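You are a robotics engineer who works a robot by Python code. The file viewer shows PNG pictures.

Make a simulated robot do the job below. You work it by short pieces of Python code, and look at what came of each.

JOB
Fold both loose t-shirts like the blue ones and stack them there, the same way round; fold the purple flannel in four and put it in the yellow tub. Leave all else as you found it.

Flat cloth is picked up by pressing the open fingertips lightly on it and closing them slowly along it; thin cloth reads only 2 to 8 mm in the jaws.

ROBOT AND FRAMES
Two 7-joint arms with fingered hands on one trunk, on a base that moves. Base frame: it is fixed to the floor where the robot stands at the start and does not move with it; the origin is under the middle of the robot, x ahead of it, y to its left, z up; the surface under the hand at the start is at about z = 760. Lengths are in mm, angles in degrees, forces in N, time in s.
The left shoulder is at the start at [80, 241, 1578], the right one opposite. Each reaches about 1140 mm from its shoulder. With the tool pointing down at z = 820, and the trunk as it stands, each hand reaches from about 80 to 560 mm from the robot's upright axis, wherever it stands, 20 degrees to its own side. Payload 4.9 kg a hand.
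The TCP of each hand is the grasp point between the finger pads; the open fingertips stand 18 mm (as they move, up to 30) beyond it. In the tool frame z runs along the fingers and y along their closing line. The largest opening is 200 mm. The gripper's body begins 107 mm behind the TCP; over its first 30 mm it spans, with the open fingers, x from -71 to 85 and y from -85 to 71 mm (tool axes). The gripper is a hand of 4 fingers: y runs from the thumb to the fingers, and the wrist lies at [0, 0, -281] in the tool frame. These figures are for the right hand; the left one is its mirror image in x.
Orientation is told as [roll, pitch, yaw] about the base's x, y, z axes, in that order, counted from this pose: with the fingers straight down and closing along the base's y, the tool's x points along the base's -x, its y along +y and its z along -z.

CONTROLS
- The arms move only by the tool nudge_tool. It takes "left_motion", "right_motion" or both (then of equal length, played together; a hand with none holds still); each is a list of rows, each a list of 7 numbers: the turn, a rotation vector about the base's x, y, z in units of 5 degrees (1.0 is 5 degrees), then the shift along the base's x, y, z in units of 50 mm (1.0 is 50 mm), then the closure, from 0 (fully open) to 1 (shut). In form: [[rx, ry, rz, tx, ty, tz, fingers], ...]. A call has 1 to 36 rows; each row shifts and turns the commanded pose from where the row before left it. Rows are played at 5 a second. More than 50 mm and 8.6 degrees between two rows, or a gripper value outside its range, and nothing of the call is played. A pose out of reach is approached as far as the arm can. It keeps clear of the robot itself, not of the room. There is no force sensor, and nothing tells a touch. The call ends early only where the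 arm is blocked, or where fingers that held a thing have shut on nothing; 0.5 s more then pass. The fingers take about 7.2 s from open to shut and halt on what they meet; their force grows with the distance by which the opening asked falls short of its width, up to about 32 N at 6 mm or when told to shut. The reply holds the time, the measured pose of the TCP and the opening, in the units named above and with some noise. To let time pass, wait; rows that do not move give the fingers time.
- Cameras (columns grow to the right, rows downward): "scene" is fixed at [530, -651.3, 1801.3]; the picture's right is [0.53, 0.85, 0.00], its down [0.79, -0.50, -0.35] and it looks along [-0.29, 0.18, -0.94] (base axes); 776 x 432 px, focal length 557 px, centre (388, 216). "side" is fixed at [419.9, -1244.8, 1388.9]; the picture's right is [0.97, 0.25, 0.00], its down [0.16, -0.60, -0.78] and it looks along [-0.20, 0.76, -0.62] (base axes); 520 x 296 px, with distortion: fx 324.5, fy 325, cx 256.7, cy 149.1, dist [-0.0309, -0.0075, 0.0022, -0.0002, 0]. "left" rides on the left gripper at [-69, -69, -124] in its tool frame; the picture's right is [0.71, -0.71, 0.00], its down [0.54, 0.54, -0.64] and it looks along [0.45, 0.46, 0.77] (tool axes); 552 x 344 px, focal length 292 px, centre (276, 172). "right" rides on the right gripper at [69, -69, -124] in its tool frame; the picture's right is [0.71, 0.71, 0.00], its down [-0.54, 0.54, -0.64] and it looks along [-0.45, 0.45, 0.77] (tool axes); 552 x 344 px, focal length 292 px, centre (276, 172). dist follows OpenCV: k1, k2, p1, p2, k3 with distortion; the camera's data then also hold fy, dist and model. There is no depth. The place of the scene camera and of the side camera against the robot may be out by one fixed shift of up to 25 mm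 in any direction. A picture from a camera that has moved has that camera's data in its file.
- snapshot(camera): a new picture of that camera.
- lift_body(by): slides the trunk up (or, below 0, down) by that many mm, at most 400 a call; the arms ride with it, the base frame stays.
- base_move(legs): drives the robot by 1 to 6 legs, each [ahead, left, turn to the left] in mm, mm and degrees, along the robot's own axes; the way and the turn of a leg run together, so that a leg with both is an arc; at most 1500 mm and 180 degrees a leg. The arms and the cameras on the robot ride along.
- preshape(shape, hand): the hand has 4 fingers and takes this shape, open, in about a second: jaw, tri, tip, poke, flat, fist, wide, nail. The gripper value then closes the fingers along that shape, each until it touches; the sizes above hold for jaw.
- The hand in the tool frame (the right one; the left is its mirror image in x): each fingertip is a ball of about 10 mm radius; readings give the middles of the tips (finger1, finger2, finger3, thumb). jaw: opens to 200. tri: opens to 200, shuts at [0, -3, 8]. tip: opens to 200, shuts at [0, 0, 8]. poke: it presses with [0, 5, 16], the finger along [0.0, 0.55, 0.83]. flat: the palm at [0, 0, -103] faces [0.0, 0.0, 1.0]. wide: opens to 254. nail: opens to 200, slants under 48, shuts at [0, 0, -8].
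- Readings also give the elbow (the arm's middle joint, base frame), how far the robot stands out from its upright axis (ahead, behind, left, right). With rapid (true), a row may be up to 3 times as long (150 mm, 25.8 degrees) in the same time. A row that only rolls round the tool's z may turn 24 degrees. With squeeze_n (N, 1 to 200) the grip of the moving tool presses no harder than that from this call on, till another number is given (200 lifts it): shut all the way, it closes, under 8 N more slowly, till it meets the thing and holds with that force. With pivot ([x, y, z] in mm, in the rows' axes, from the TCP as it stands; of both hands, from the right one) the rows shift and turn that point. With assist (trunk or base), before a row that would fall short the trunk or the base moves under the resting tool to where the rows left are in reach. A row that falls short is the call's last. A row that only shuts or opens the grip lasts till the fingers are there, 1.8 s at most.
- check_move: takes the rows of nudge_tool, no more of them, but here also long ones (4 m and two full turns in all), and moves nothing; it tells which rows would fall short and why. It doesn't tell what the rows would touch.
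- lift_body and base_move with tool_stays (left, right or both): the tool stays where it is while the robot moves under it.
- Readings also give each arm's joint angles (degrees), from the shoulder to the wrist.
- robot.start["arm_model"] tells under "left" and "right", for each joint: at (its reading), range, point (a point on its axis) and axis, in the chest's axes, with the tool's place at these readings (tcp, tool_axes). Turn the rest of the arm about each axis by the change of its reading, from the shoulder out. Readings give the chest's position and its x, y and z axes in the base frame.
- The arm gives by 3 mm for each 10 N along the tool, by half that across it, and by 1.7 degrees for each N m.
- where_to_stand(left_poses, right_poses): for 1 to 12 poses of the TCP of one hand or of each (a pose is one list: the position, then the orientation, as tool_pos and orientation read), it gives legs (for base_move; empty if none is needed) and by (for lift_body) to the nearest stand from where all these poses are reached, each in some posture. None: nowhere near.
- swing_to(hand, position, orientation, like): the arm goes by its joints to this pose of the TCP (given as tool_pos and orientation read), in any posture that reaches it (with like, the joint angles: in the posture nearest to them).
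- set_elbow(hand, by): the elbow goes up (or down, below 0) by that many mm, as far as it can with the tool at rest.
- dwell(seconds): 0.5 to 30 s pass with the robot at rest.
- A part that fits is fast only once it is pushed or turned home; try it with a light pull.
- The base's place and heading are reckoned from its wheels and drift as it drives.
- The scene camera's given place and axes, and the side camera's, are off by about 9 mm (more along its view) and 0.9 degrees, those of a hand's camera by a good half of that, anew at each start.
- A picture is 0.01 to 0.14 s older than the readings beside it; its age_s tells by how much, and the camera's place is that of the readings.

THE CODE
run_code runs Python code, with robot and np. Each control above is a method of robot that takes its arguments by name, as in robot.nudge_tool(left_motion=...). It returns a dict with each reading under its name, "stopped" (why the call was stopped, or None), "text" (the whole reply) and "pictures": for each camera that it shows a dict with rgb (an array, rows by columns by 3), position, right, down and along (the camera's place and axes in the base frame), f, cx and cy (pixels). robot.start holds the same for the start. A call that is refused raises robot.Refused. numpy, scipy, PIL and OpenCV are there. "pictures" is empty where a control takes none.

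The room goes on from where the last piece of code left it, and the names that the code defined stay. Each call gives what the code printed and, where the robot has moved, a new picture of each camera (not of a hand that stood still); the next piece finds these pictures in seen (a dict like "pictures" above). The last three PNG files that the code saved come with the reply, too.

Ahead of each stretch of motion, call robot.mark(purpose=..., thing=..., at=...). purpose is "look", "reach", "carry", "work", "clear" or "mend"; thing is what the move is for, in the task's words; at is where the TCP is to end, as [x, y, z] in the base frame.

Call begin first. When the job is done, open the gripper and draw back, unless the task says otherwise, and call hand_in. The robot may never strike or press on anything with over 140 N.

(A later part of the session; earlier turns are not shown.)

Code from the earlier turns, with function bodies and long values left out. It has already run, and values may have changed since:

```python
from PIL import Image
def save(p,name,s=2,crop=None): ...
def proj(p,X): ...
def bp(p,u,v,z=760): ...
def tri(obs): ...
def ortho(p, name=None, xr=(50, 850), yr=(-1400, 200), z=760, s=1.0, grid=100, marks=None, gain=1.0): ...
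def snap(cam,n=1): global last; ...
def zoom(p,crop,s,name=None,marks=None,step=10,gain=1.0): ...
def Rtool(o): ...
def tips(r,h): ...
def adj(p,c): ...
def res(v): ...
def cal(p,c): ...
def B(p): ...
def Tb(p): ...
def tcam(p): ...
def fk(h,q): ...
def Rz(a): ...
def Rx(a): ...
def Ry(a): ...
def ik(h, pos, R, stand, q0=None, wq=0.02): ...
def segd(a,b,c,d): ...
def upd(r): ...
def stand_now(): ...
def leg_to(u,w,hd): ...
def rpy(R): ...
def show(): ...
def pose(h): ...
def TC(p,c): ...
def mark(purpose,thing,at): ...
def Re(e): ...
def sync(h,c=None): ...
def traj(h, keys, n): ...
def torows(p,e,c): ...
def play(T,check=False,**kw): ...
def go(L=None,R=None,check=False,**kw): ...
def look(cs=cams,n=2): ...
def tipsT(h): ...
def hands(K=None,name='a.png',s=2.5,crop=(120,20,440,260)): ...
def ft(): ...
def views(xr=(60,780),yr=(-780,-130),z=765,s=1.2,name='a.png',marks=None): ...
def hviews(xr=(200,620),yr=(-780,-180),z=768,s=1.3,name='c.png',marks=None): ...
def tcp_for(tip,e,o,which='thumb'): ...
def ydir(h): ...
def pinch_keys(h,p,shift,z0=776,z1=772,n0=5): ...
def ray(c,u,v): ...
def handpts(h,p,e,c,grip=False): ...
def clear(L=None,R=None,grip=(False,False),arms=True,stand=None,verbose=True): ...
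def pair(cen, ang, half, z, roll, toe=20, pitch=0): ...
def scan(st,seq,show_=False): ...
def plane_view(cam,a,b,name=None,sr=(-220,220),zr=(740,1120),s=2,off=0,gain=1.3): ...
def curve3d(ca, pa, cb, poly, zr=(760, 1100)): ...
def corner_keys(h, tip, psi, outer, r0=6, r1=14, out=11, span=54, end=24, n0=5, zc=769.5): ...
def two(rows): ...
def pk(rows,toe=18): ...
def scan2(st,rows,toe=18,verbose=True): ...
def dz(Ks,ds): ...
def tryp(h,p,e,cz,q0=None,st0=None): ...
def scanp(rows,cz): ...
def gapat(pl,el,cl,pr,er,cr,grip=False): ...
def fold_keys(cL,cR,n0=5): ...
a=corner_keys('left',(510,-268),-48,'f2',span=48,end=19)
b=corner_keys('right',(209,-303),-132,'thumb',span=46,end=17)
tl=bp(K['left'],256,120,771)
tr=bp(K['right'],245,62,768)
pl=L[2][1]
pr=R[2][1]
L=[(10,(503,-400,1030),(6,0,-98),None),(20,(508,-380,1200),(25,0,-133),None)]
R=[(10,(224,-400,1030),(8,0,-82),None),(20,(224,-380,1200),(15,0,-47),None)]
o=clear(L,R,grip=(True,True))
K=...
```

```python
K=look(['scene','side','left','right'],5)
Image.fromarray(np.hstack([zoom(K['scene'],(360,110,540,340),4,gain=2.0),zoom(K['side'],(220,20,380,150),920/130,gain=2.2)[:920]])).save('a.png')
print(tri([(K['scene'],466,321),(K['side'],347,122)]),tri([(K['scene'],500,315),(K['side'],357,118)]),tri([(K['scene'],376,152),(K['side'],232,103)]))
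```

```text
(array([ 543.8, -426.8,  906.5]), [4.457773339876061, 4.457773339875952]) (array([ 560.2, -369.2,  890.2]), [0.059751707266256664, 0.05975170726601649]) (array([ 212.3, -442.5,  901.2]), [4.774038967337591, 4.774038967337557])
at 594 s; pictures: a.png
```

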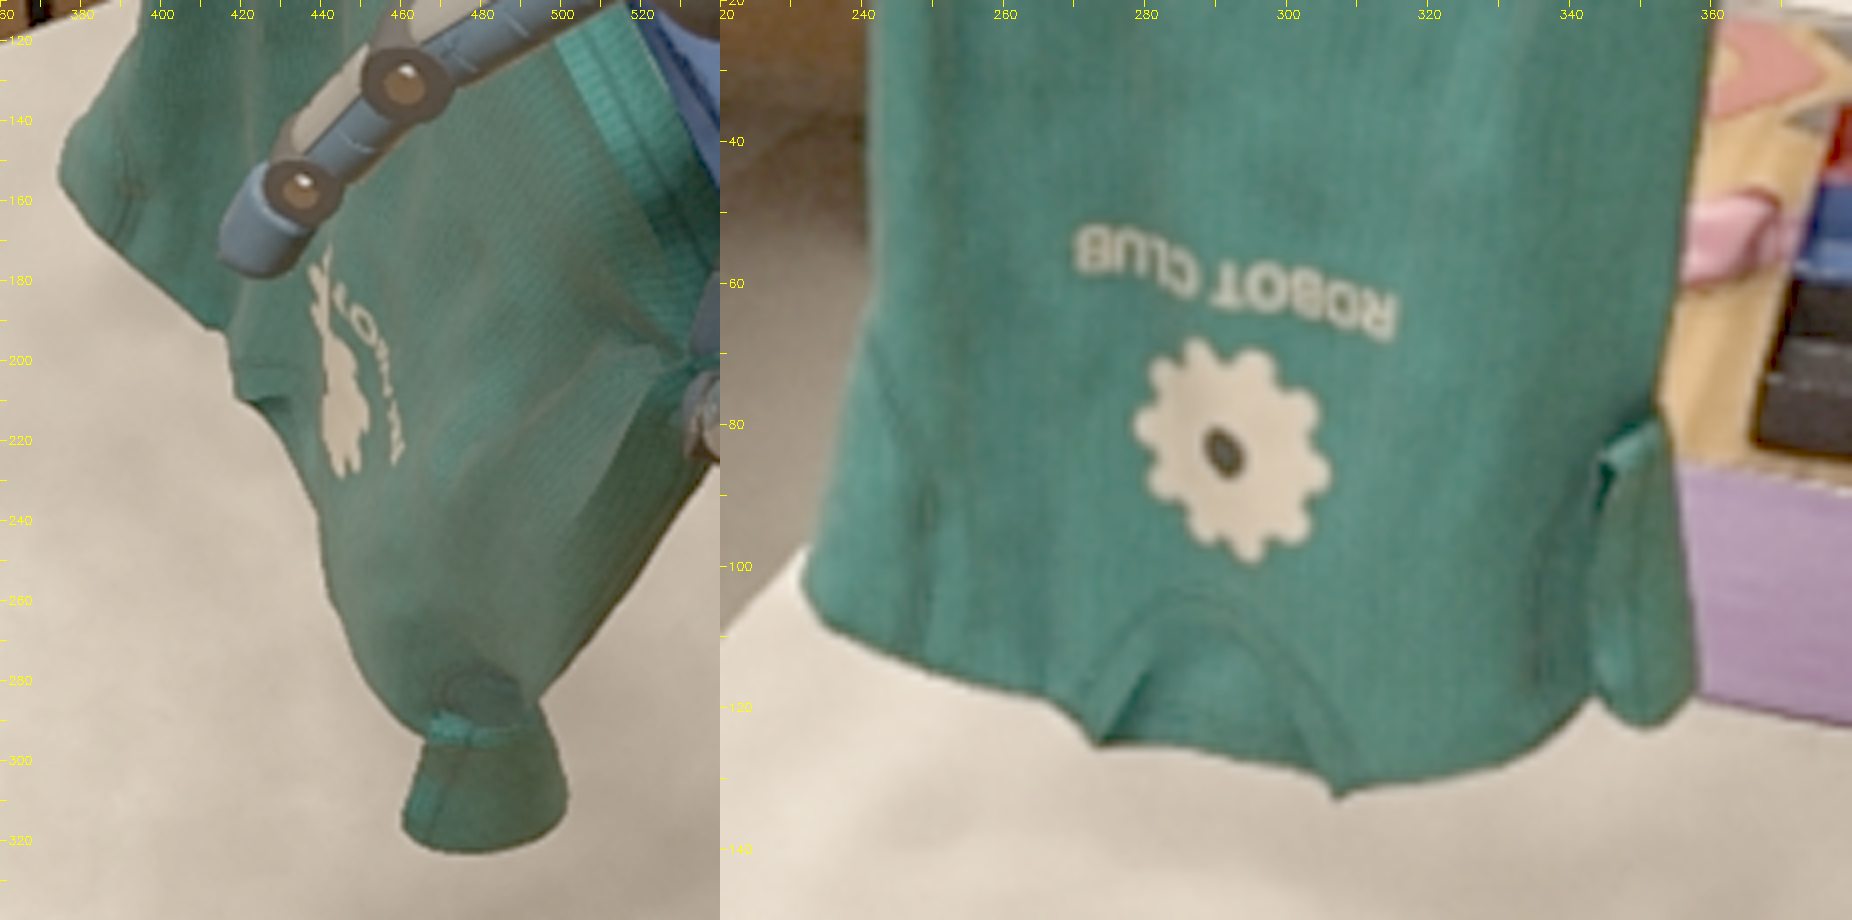

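```python
L=[(8,(560,-235,1285),(30,0,-128),None),(12,(562,-240,1225),(28,0,-130),None),(19,(520,-350,1110),(22,0,-133),None),(25,(510,-470,1010),(18,0,-135),None)]
R=[(8,(276,-235,1285),(20,0,-45),None),(12,(278,-240,1225),(16,0,-45),None),(19,(236,-350,1110),(12,0,-45),None),(25,(226,-470,1010),(12,0,-45),None)]
o=clear(L,R,grip=(True,True))
if o[:,1].min()>5 and o[:,4:6].max()<3:
    mark('mend','green t-shirt',(367,-700,800))
    r=go(L,R)
    r=upd(robot.lift_body(by=-230,tool_stays='both')); sync('left'); sync('right'); show()
    K=look(['scene','side'],2)
    Image.fromarray(K['scene']['rgb']).resize((1552,864),Image.LANCZOS).save('a.png')
```

```text
gap [64 64 63 57 45 32 22 16 16 21 28 30 33 39 47 56 64 65 66 67 68 69 70 70 71 71]
zmin 987.0 988.0
ikerr 0.0 0.0 L j6 -101.0 -68.0 j7 -27.0 -11.0 R j6 -112.0 -71.0 j7 -11.0 8.0
left max step mm/deg 34.3 1.3 rows 25
right max step mm/deg 34.3 1.3 rows 25
left err [-0.2 -0.6  0.2]
right err [-0.2 -0.7 -0.1]
left T [ 509.8 -470.6 1010.2] rpy [  18.     0.1 -134.9] w 17.2 q [-48.  -2.  28.  87.   4. -68. -11.] elb [ 111. -181. 1351.]
right T [ 225.8 -470.7 1009.9] rpy [ 12.3   0.1 -44.9] w 16.8 q [-54. -25.   6. 108.   5. -71. -13.] elb [-158. -736. 1377.]
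t 599.8 stand [ -54.3 -382.2  -14.9 1798.5] stopped None
left T [ 509.8 -470.7 1011.1] rpy [  18.1    0.1 -134.9] w 17.2 q [ -51.    2.   33.  116.    3. -100.  -11.] elb [ 124. -205. 1123.]
right T [ 226.  -470.9 1010.7] rpy [ 12.3   0.  -44.9] w 16.8 q [ -54.  -23.    8.  139.    6. -104.  -11.] elb [-145. -728. 1142.]
t 604.1 stand [ -54.3 -382.2  -14.9 1568.8] stopped None
at 604 s; pictures: scene, right, left, side, a.png
```

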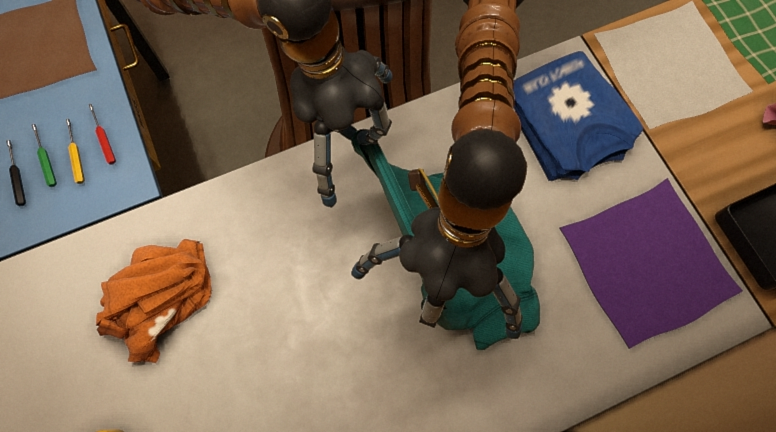

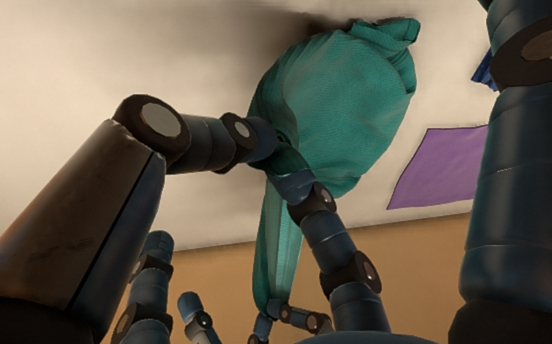

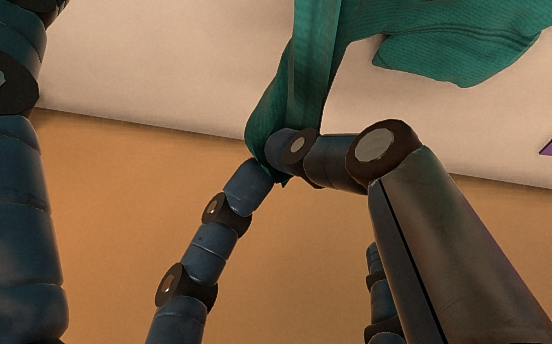

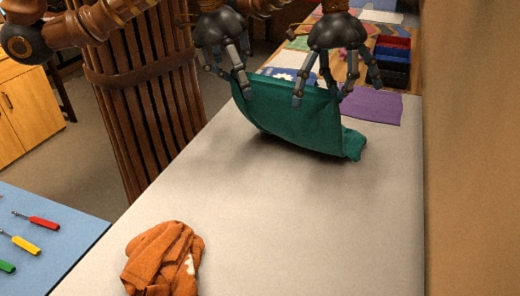

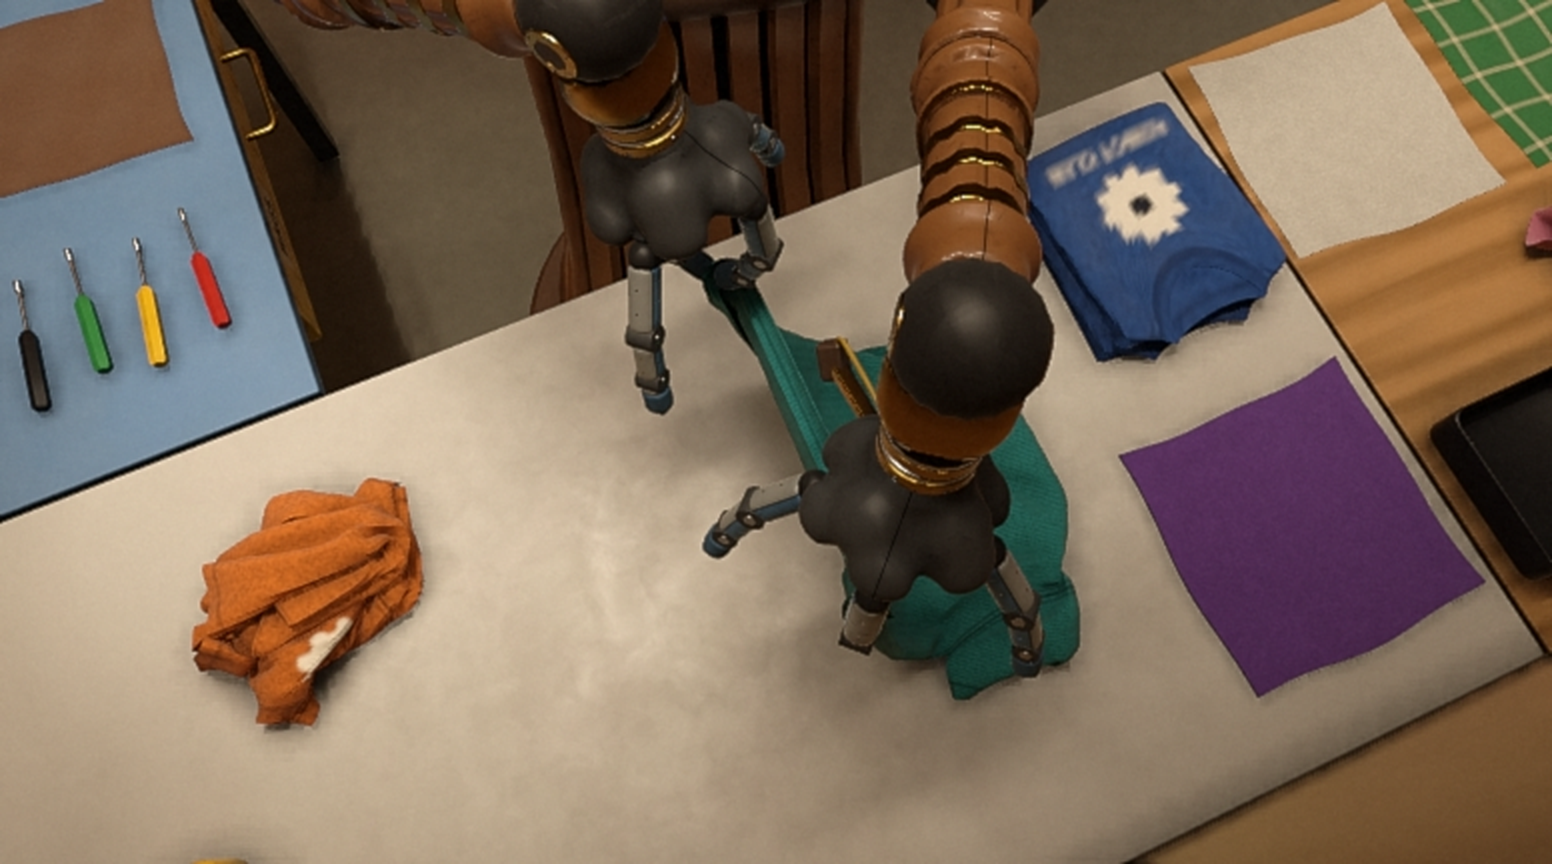

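```python
L=[(8,(508,-615,905),(14,0,-135),None),(15,(508,-705,805),(6,0,-135),None)]
R=[(8,(224,-615,905),(8,0,-45),None),(15,(224,-705,805),(6,0,-45),None)]
o=clear(L,R,grip=(True,True))
if o[:,1].min()>8 and o[:,4:6].max()<3:
    r=go(L,R)
    K=look(['scene','side','left','right'],3)
    Image.fromarray(np.hstack([ortho(K['scene'],None,xr=(60,700),yr=(-780,-180),z=766,s=1.35,grid=50,gain=1.3),ortho(K['side'],None,xr=(60,700),yr=(-780,-180),z=766,s=1.35,grid=50,gain=1.3)])).save('c.png')
```

```text
gap [71 71 70 70 69 68 67 66 66 66 67 67 69 70 71 71]
zmin 784.0 784.0
ikerr 0.0 0.0 L j6 -100.0 -73.0 j7 -11.0 -0.0 R j6 -104.0 -78.0 j7 -37.0 -10.0
left max step mm/deg 29.6 1.5 rows 15
right max step mm/deg 29.6 0.7 rows 15
left err [ 0.3 -0.3 -0.5]
right err [-0.3 -0.2 -0.3]
left T [ 508.3 -705.3  804.5] rpy [   6.    -0.1 -135.2] w 17.2 q [-49.  31.  24.  50. -12. -73.   0.] elb [ 213. -398. 1204.]
right T [ 223.7 -705.2  804.7] rpy [  6.3  -0.1 -44.8] w 16.8 q [-48. -32.  29. 112.  19. -78. -39.] elb [-203. -767. 1172.]
t 607.9 stand [ -54.3 -382.2  -14.9 1568.8] stopped None
at 608 s; pictures: scene, right, left, side, c.png
```

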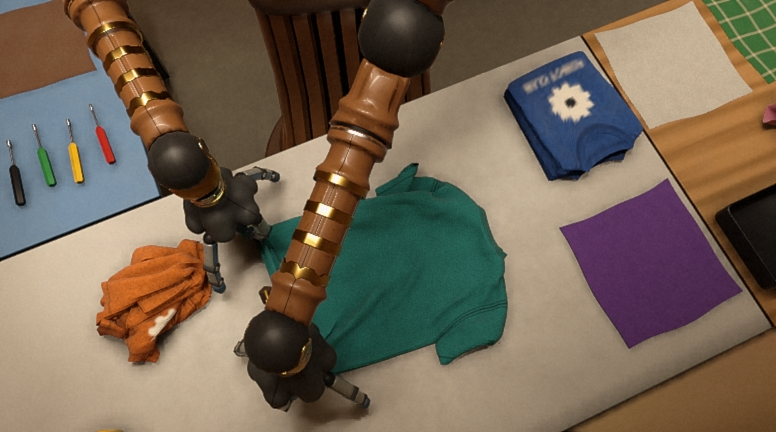

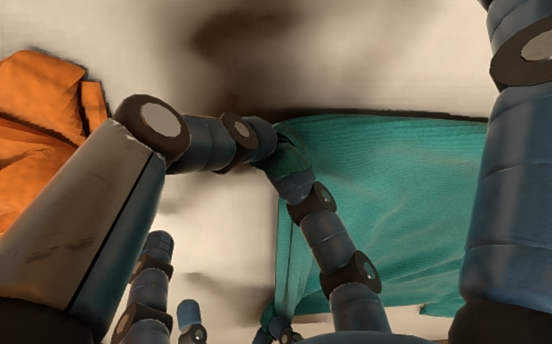

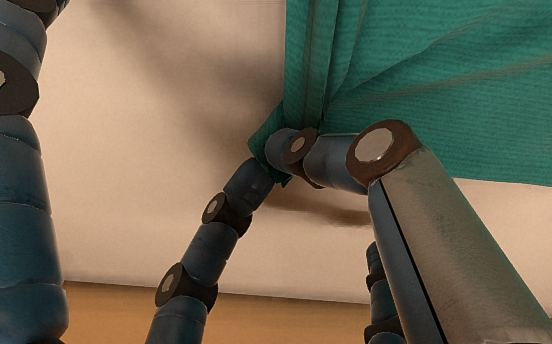

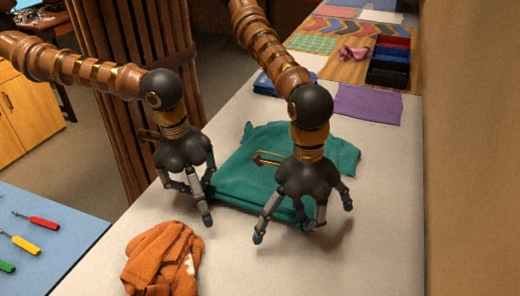

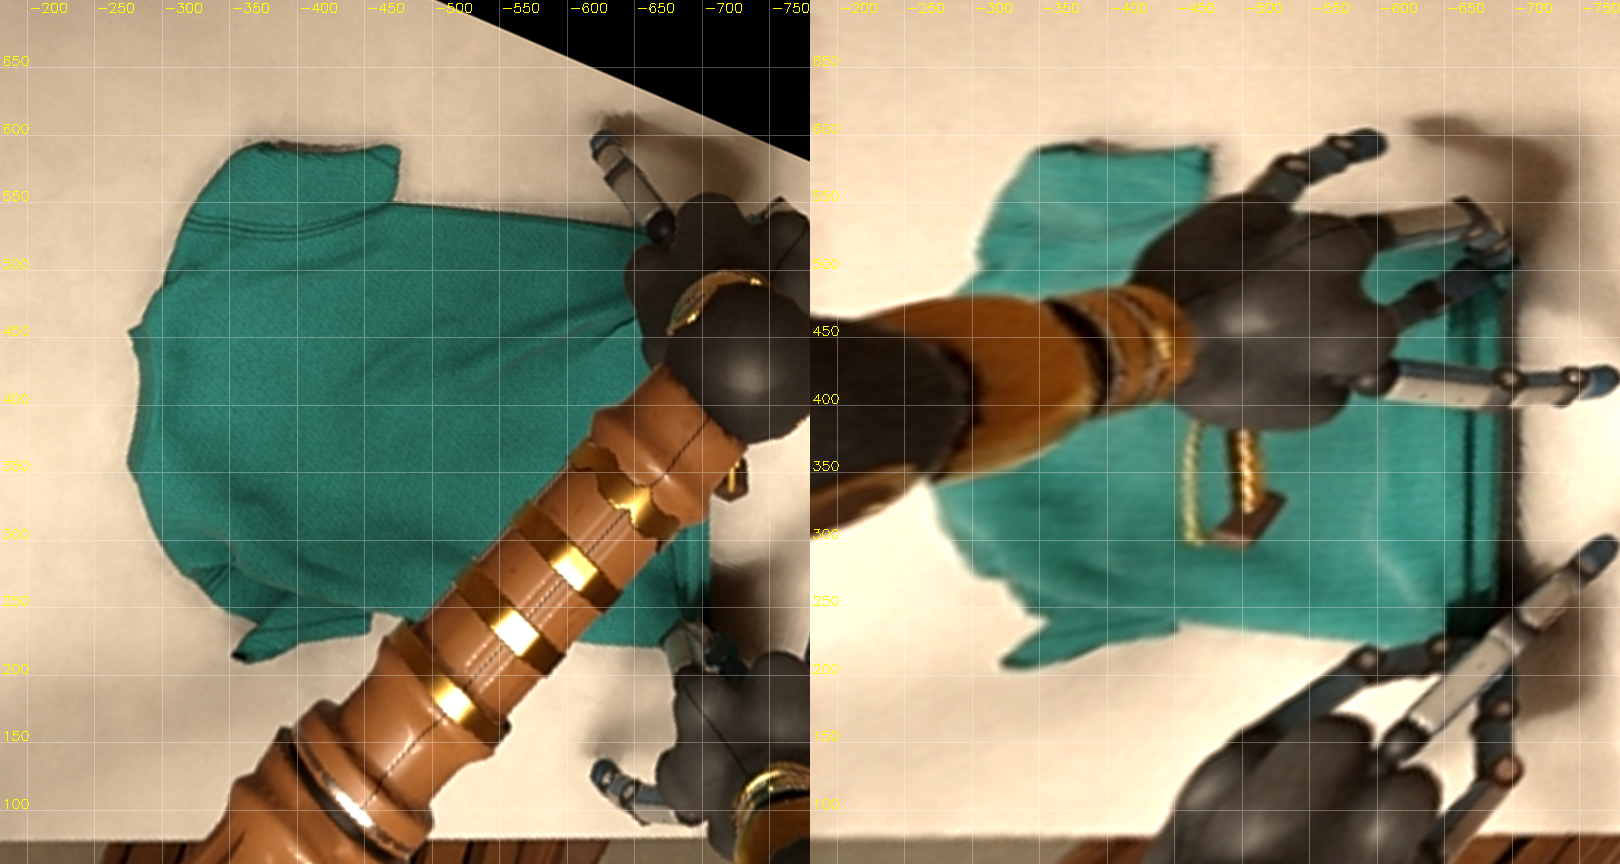

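```python
L=[(3,(509,-712,795),None,None),(9,(520,-728,796),None,0.80),(13,(535,-738,850),(4,0,-133),0.83),(22,(410,-470,890),(4,0,-124),None),(30,(225,-362,860),(5,0,-120),None)]
R=[(3,(223,-712,797),None,None),(9,(212,-722,800),(6,-3,-45),0.80),(13,(200,-728,858),(6,0,-45),0.83),(30,(205,-728,862),None,None)]
o=clear(L,R)
if o[:,1].min()>8 and o[:,4:6].max()<3:
    mark('reach','green t-shirt',(225,-362,780))
    r=go(L,R)
    K=look(['scene','side','left','right'],3)
    Image.fromarray(np.hstack([ortho(K['scene'],None,xr=(60,700),yr=(-780,-180),z=766,s=1.35,grid=50,gain=1.3),ortho(K['side'],None,xr=(60,700),yr=(-780,-180),z=766,s=1.35,grid=50,gain=1.3)])).save('c.png')
    hands(K,'a.png',s=1.45,crop=(0,0,552,344))
```

```text
gap [ 54  54  55  56  57  60  64  69  74  79  86  96 105 109 107 102 100 105 115 110 100  99 102 105 112 125 138 127 123 122 123]
zmin 773.0 776.0
ikerr 0.0 0.0 L j6 -99.0 -68.0 j7 0.0 35.0 R j6 -84.0 -74.0 j7 -39.0 -38.0
left max step mm/deg 44.5 1.2 rows 30
right max step mm/deg 20.2 1.0 rows 30
left err [ 0.5  1.6 -1.3]
right err [-0.6  1.2 -0.1]
left T [ 225.5 -360.4  858.7] rpy [   5.1   -0.2 -120. ] w 33.2 q [-60. -32.  10. 123.   2. -87.  36.] elb [  36.   27. 1168.]
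right T [ 204.4 -726.8  861.9] rpy [  5.9  -0.2 -44.9] w 34.4 q [-48. -36.  32. 121.  22. -84. -39.] elb [-228. -783. 1188.]
t 615.2 stand [ -54.3 -382.2  -14.9 1568.7] stopped None
at 615 s; pictures: scene, right, left, side, c.png, a.png
```

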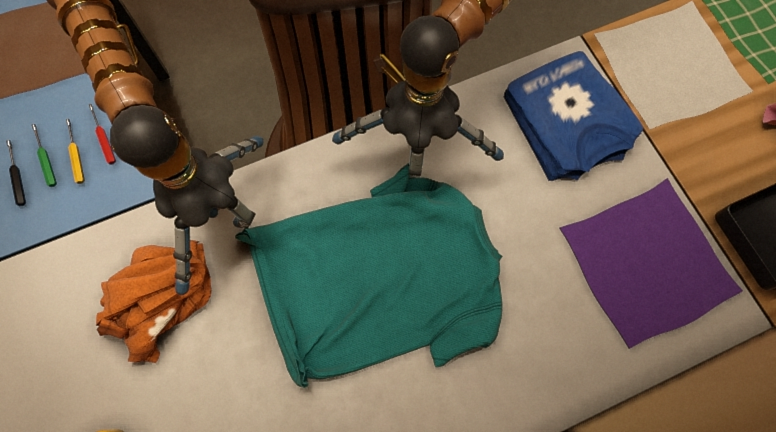

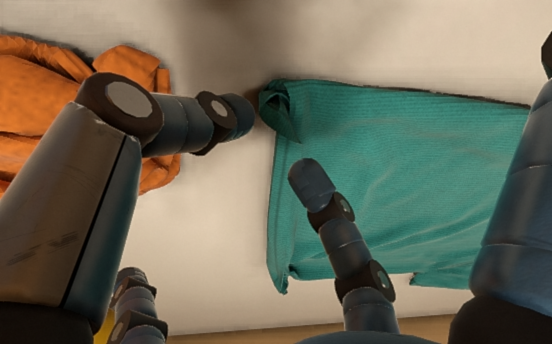

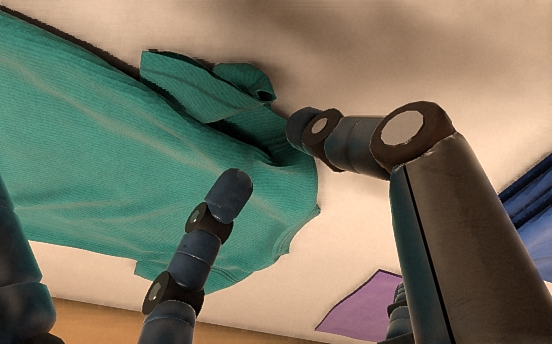

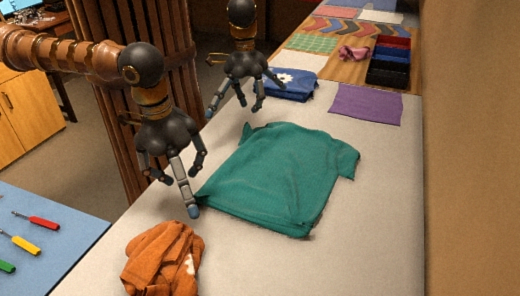

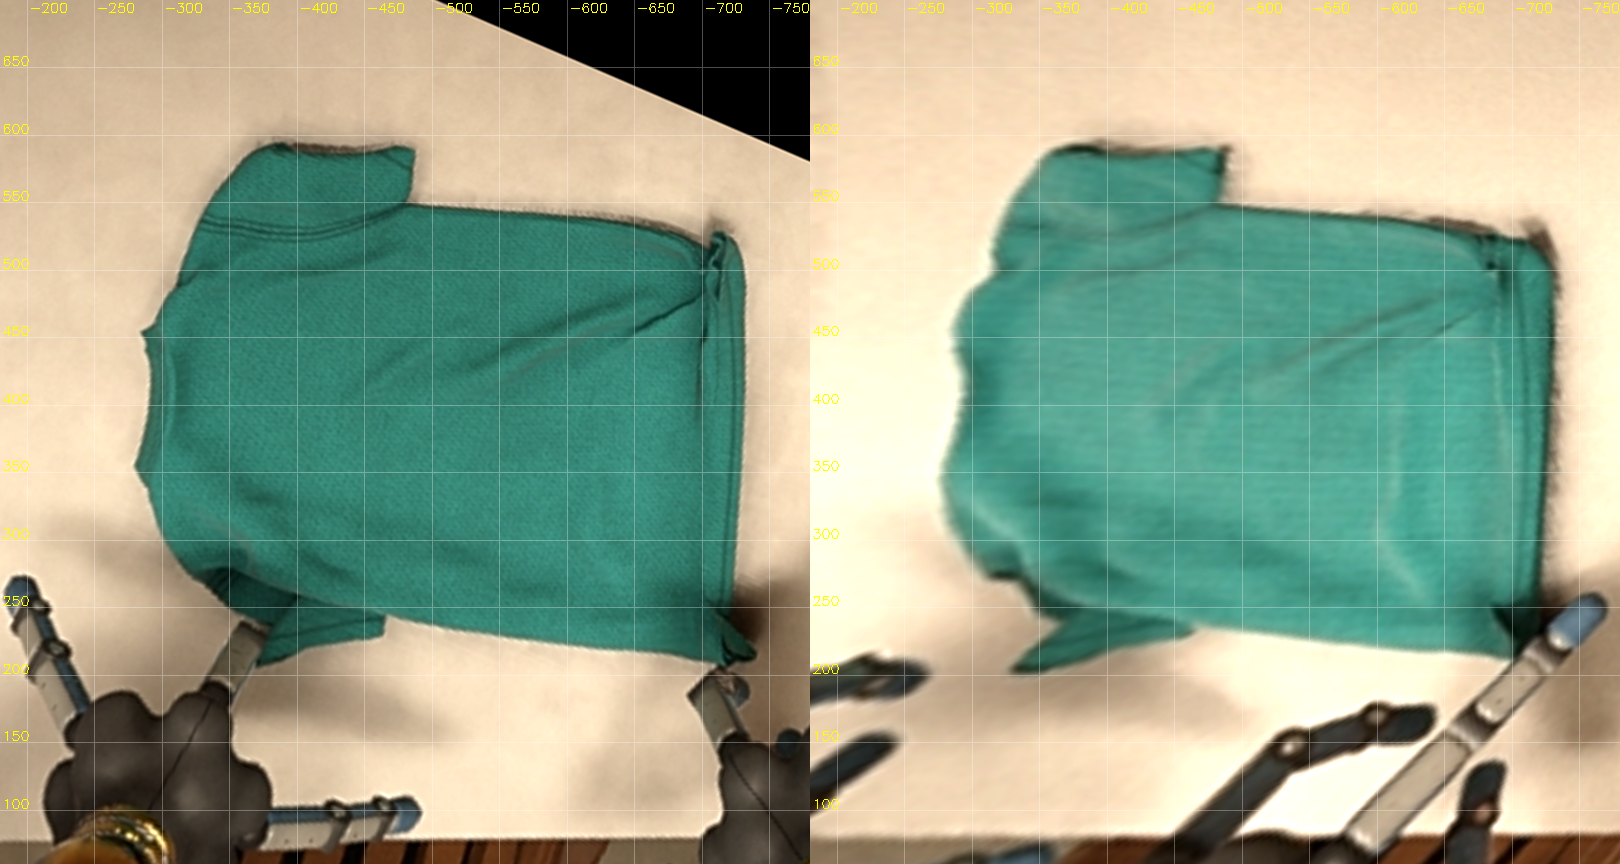

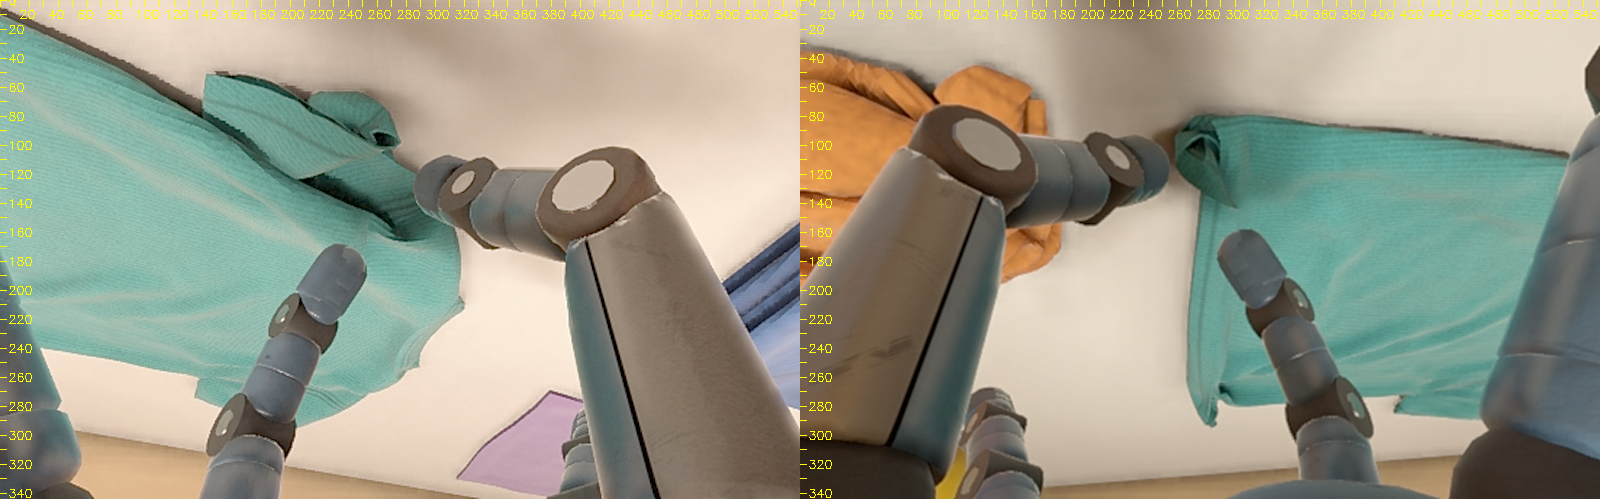

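```python
K=look(['scene','side','left','right'],8)
Image.fromarray(np.hstack([zoom(K['right'],(240,65,340,165),8,gain=2.4),zoom(K['right'],(240,205,340,305),8,gain=2.2)])).save('a.png')
Image.fromarray(zoom(K['side'],(185,170,330,250),10,gain=1.9)).save('b.png')
Image.fromarray(zoom(K['scene'],(220,210,350,400),5.5,gain=1.7)).save('c.png')
```

```text
at 615 s; pictures: a.png, b.png, c.png
```

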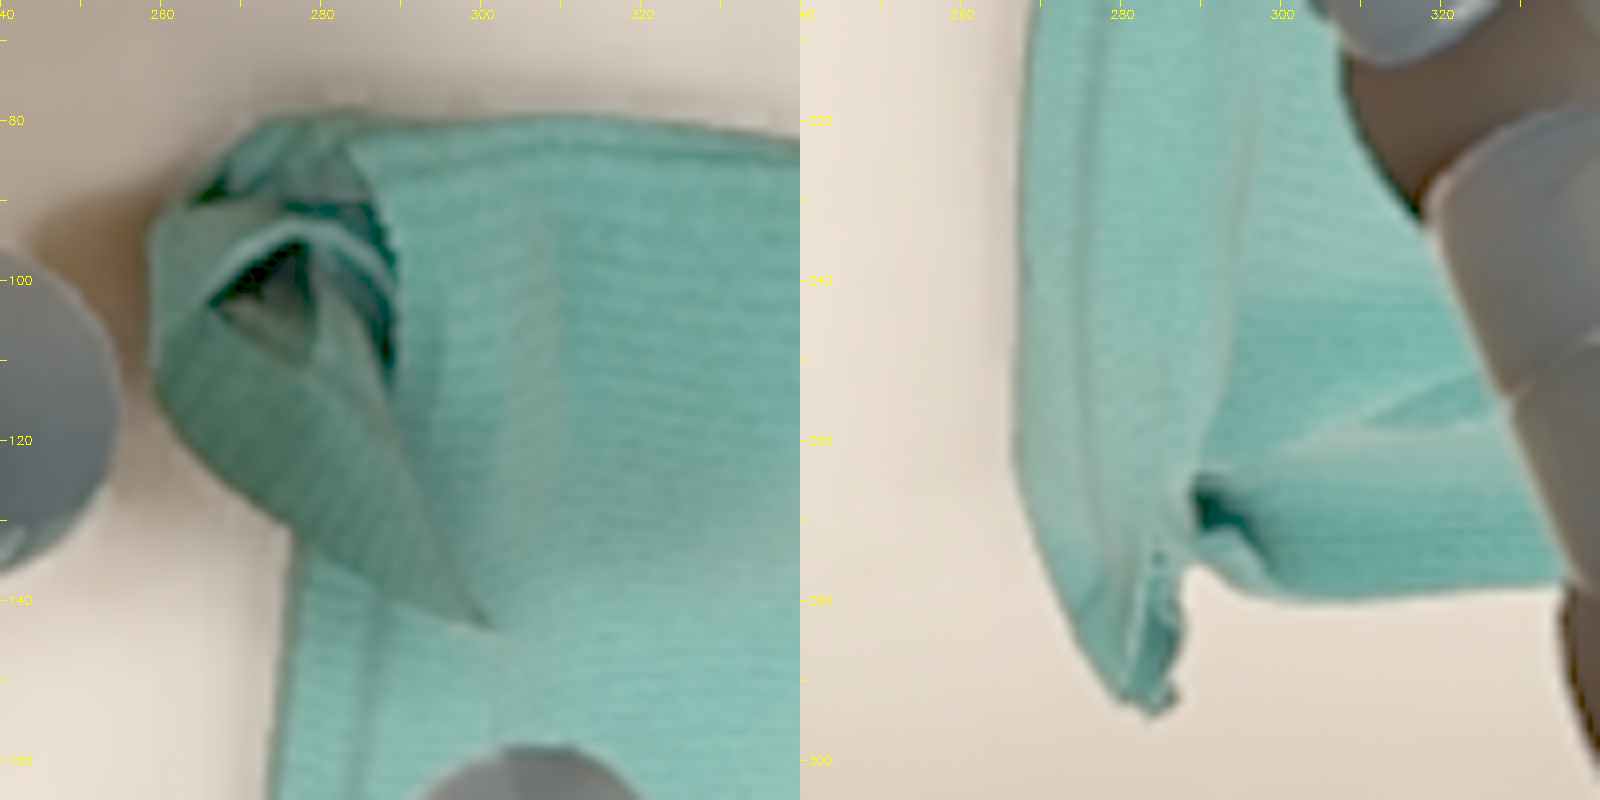

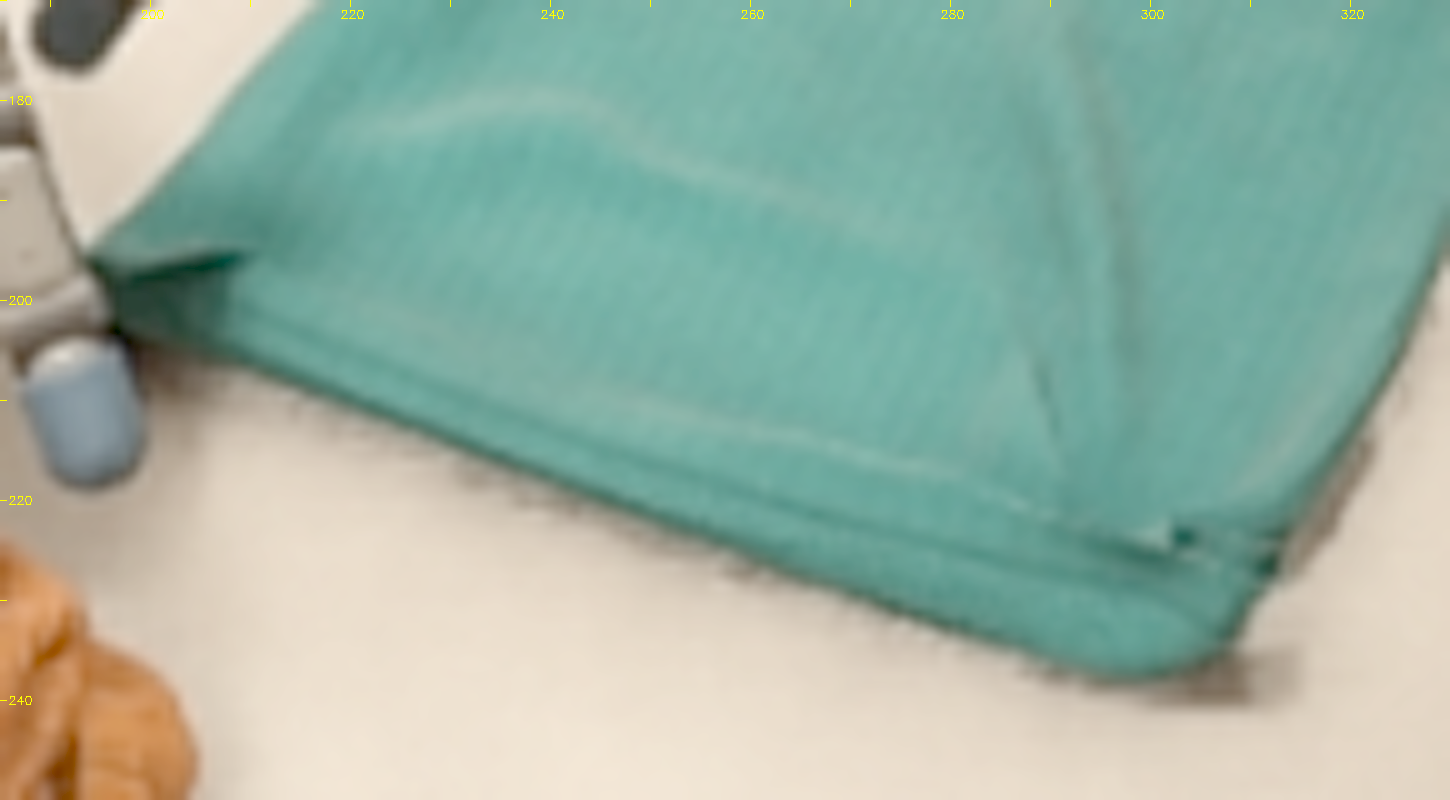

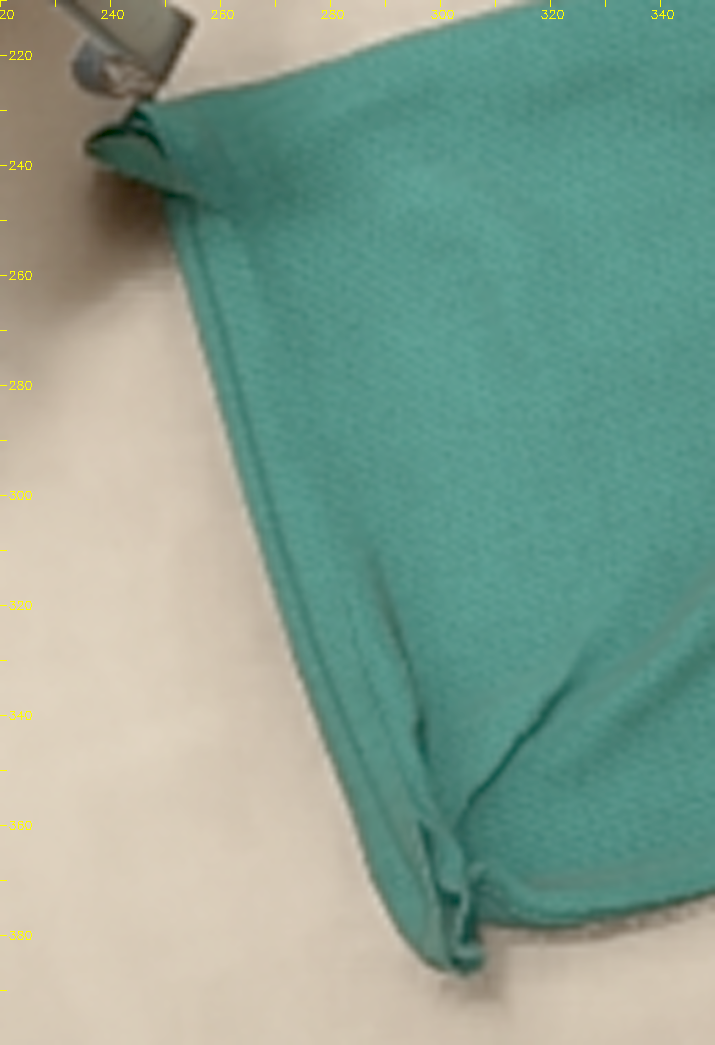

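```python
Image.fromarray(zoom(K['left'],(120,30,320,180),7,gain=2.0)).save('a.png')
print('tip',tri([(K['left'],270,95),(K['side'],247,122.5)]))
print('cuff low',tri([(K['left'],142,51),(K['scene'],371.5,192)]))
print('hem',bp(K['right'],268,200,770),bp(K['right'],267,240,770),bp(K['scene'],274,322,770),bp(K['side'],262,224,770))
```

```text
tip (array([ 219.7, -365.8,  790. ]), [0.17786224422422356, 0.17786224422427072])
cuff low (array([ 230.9, -462.3,  760.3]), [1.0392242507907883, 1.0392242507906309])
hem [ 345.4 -725.3  770. ] [ 423.6 -727.5  770. ] [ 399.4 -725.3  770. ] [ 413.1 -724.4  770. ]
at 615 s; pictures: a.png
```

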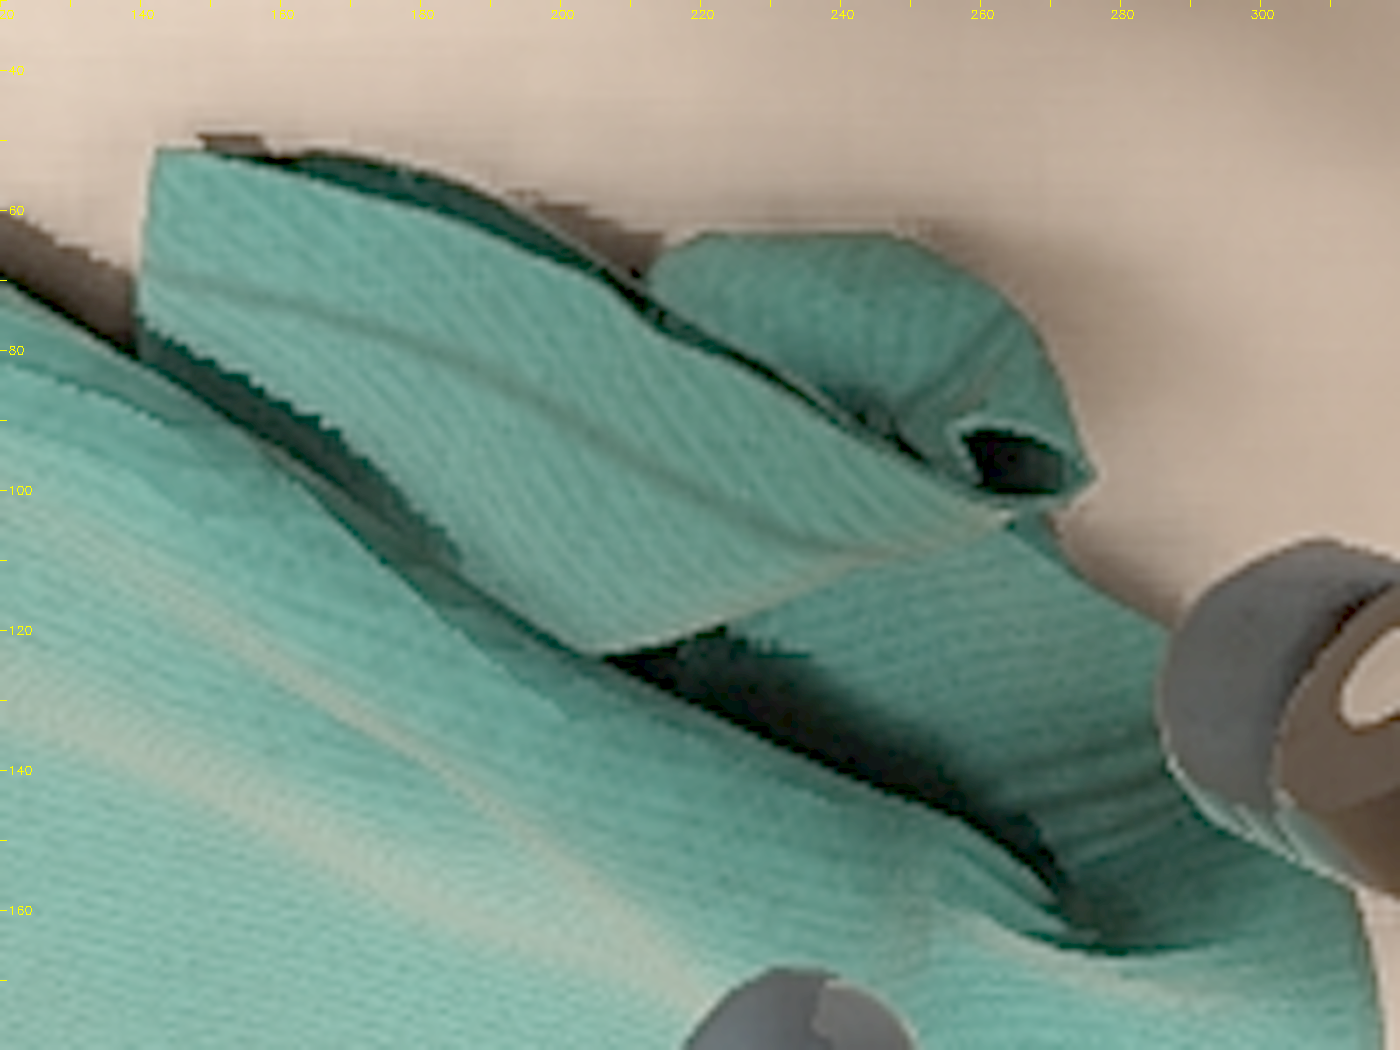

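```python
ck=corner_keys('right',(400,-727),-20,'thumb',r0=6,r1=13,span=50,end=20,n0=14)
R=[(9,ck[0][1]+np.array([-8,0,55]),(6,0,-22),0.85)]+ck+[(31,ck[2][1]+np.array([0,-4,45]),(8,0,-20),None)]
L=[(9,(221,-373,830),(3,0,-98),0.86),(14,(221,-374,783),(3,0,-98),0.86),(21,(222,-374,781),None,1.0),(26,None,None,1.0),(31,(205,-366,812),None,None)]
o=clear(L,R)
if o[:,1].min()>8 and o[:,4:6].max()<3:
    mark('mend','green t-shirt',(205,-366,812))
    r=go(L,R,squeeze_n=9)
    K=look(['scene','side','left','right'],3); print(tipsT('left'),tipsT('right'))
    hands(K,'a.png',s=1.45,crop=(0,0,552,344))
```

```text
gap [123 121 117 114 111 112 116 122 128 132 134 135 136 137 138 138 136 134 133 131 129 128 127 127 127 127 127 129 134 139 144 146]
zmin 760.0 755.0
ikerr 0.0 0.0 L j6 -89.0 -81.0 j7 37.0 57.0 R j6 -93.0 -84.0 j7 -85.0 -39.0
left max step mm/deg 12.5 3.7 rows 31
right max step mm/deg 31.3 3.7 rows 31
left err [ 0.7  1.8 -0.7]
right err [-0.8  1.3  0.1]
left T [ 205.7 -364.2  811.3] rpy [  3.1   0.1 -98.2] w 19.6 q [-53. -30.   3. 116.  -1. -85.  57.] elb [  16.    3. 1160.]
right T [ 409.1 -702.5  822.9] rpy [  8.1  -0.1 -19.8] w 20.8 q [-64.  -2.  61.  94.  10. -92. -82.] elb [ -11. -656. 1122.]
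t 622.3 stand [ -54.3 -382.2  -14.9 1569.1] stopped None
[[ 189.1 -478.4  804.8]
 [ 215.  -366.   809.9]
 [ 221.9 -249.9  805.5]
 [ 194.  -362.1  806.3]] [[ 300.4 -662.5  816.6]
 [ 412.5 -693.6  822.1]
 [ 518.2 -741.4  817.6]
 [ 405.5 -713.5  817.5]]
at 622 s; pictures: scene, right, left, side, a.png
```

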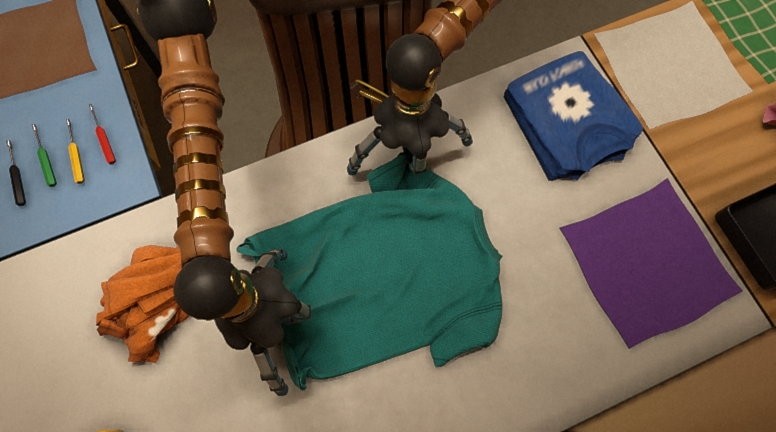

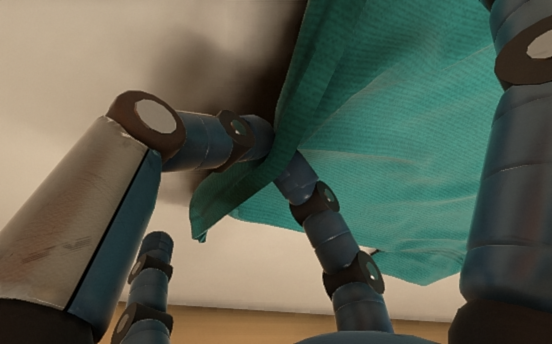

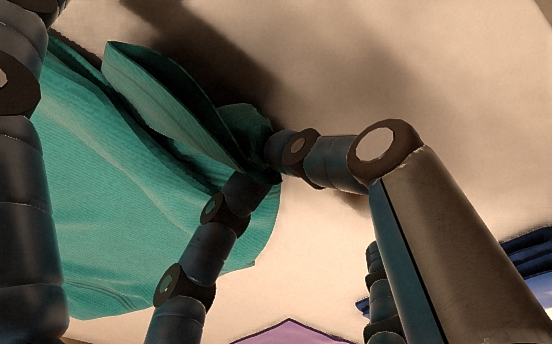

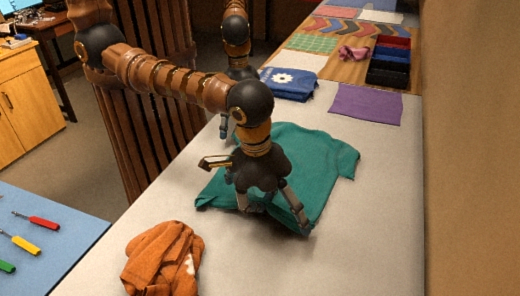

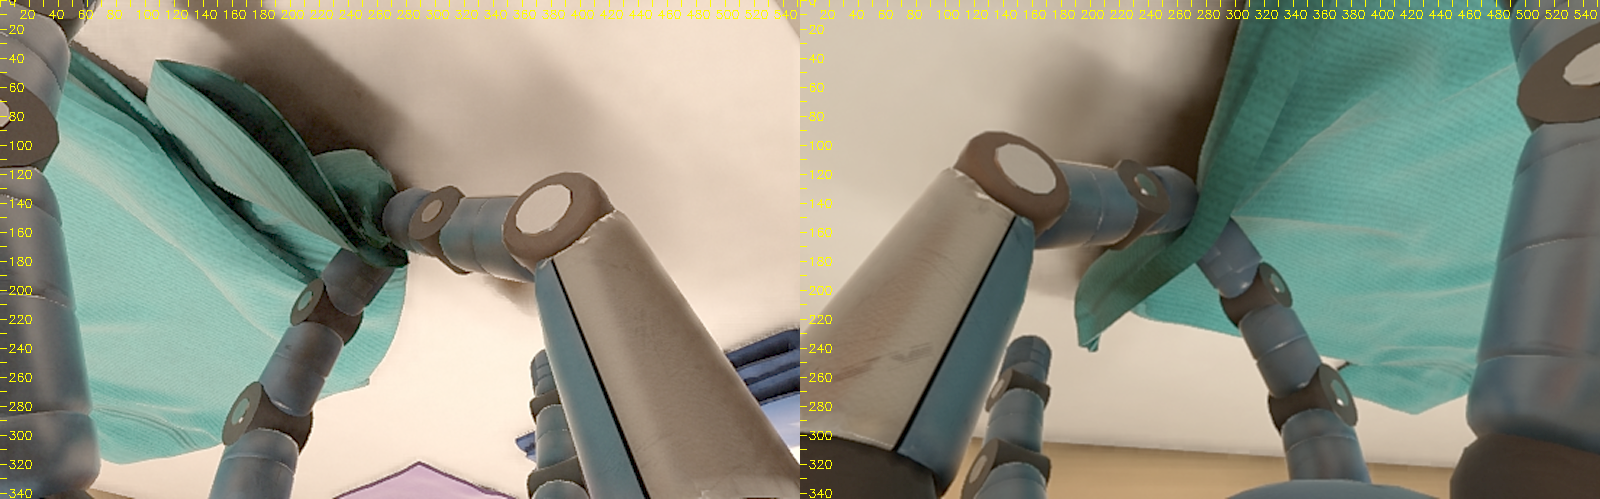

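```python
L=[(10,(122,-345,815),(5,0,-112),None)]; R=[(10,(400,-712,822),(8,0,-15),None)]
o=clear(L,R,grip=(True,True))
if o[:,1].min()>8 and o[:,4:6].max()<3:
    r=go(L,R)
    K=look(['scene','side','left','right'],3); print(tipsT('left'),tipsT('right'))
    Image.fromarray(np.hstack([ortho(K['scene'],None,xr=(60,700),yr=(-780,-180),z=766,s=1.35,grid=50,gain=1.3),ortho(K['side'],None,xr=(60,700),yr=(-780,-180),z=766,s=1.35,grid=50,gain=1.3)])).save('c.png')
    hands(K,'a.png',s=1.45,crop=(0,0,552,344))
```

```text
gap [187 190 196 207 219 229 234 238 241 241 242]
zmin 791.0 801.0
ikerr 0.0 0.0 L j6 -84.0 -80.0 j7 57.0 57.0 R j6 -92.0 -91.0 j7 -85.0 -80.0
left max step mm/deg 12.7 2.1 rows 10
right max step mm/deg 1.9 0.7 rows 10
left err [ 1.2  1.3 -0.6]
right err [-0.3  1.4 -0.5]
left T [ 123.2 -343.7  814.4] rpy [   4.9   -0.1 -111.9] w 20.0 q [-59. -37.  -4. 120.  -7. -80.  56.] elb [  14.   55. 1187.]
right T [ 399.7 -710.6  821.5] rpy [  8.1   0.3 -14.7] w 20.8 q [-64.  -2.  62.  94.  10. -93. -88.] elb [ -13. -660. 1122.]
t 624.8 stand [ -54.3 -382.2  -14.9 1569. ] stopped None
[[  80.2 -450.8  808.3]
 [ 131.8 -347.6  813.3]
 [ 166.2 -236.5  808.2]
 [ 112.4 -338.9  809.1]] [[ 287.8 -680.3  816. ]
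 [ 402.3 -701.3  820.7]
 [ 511.8 -739.6  815.4]
 [ 397.  -721.8  816.1]]
at 625 s; pictures: scene, right, left, side, c.png, a.png
```

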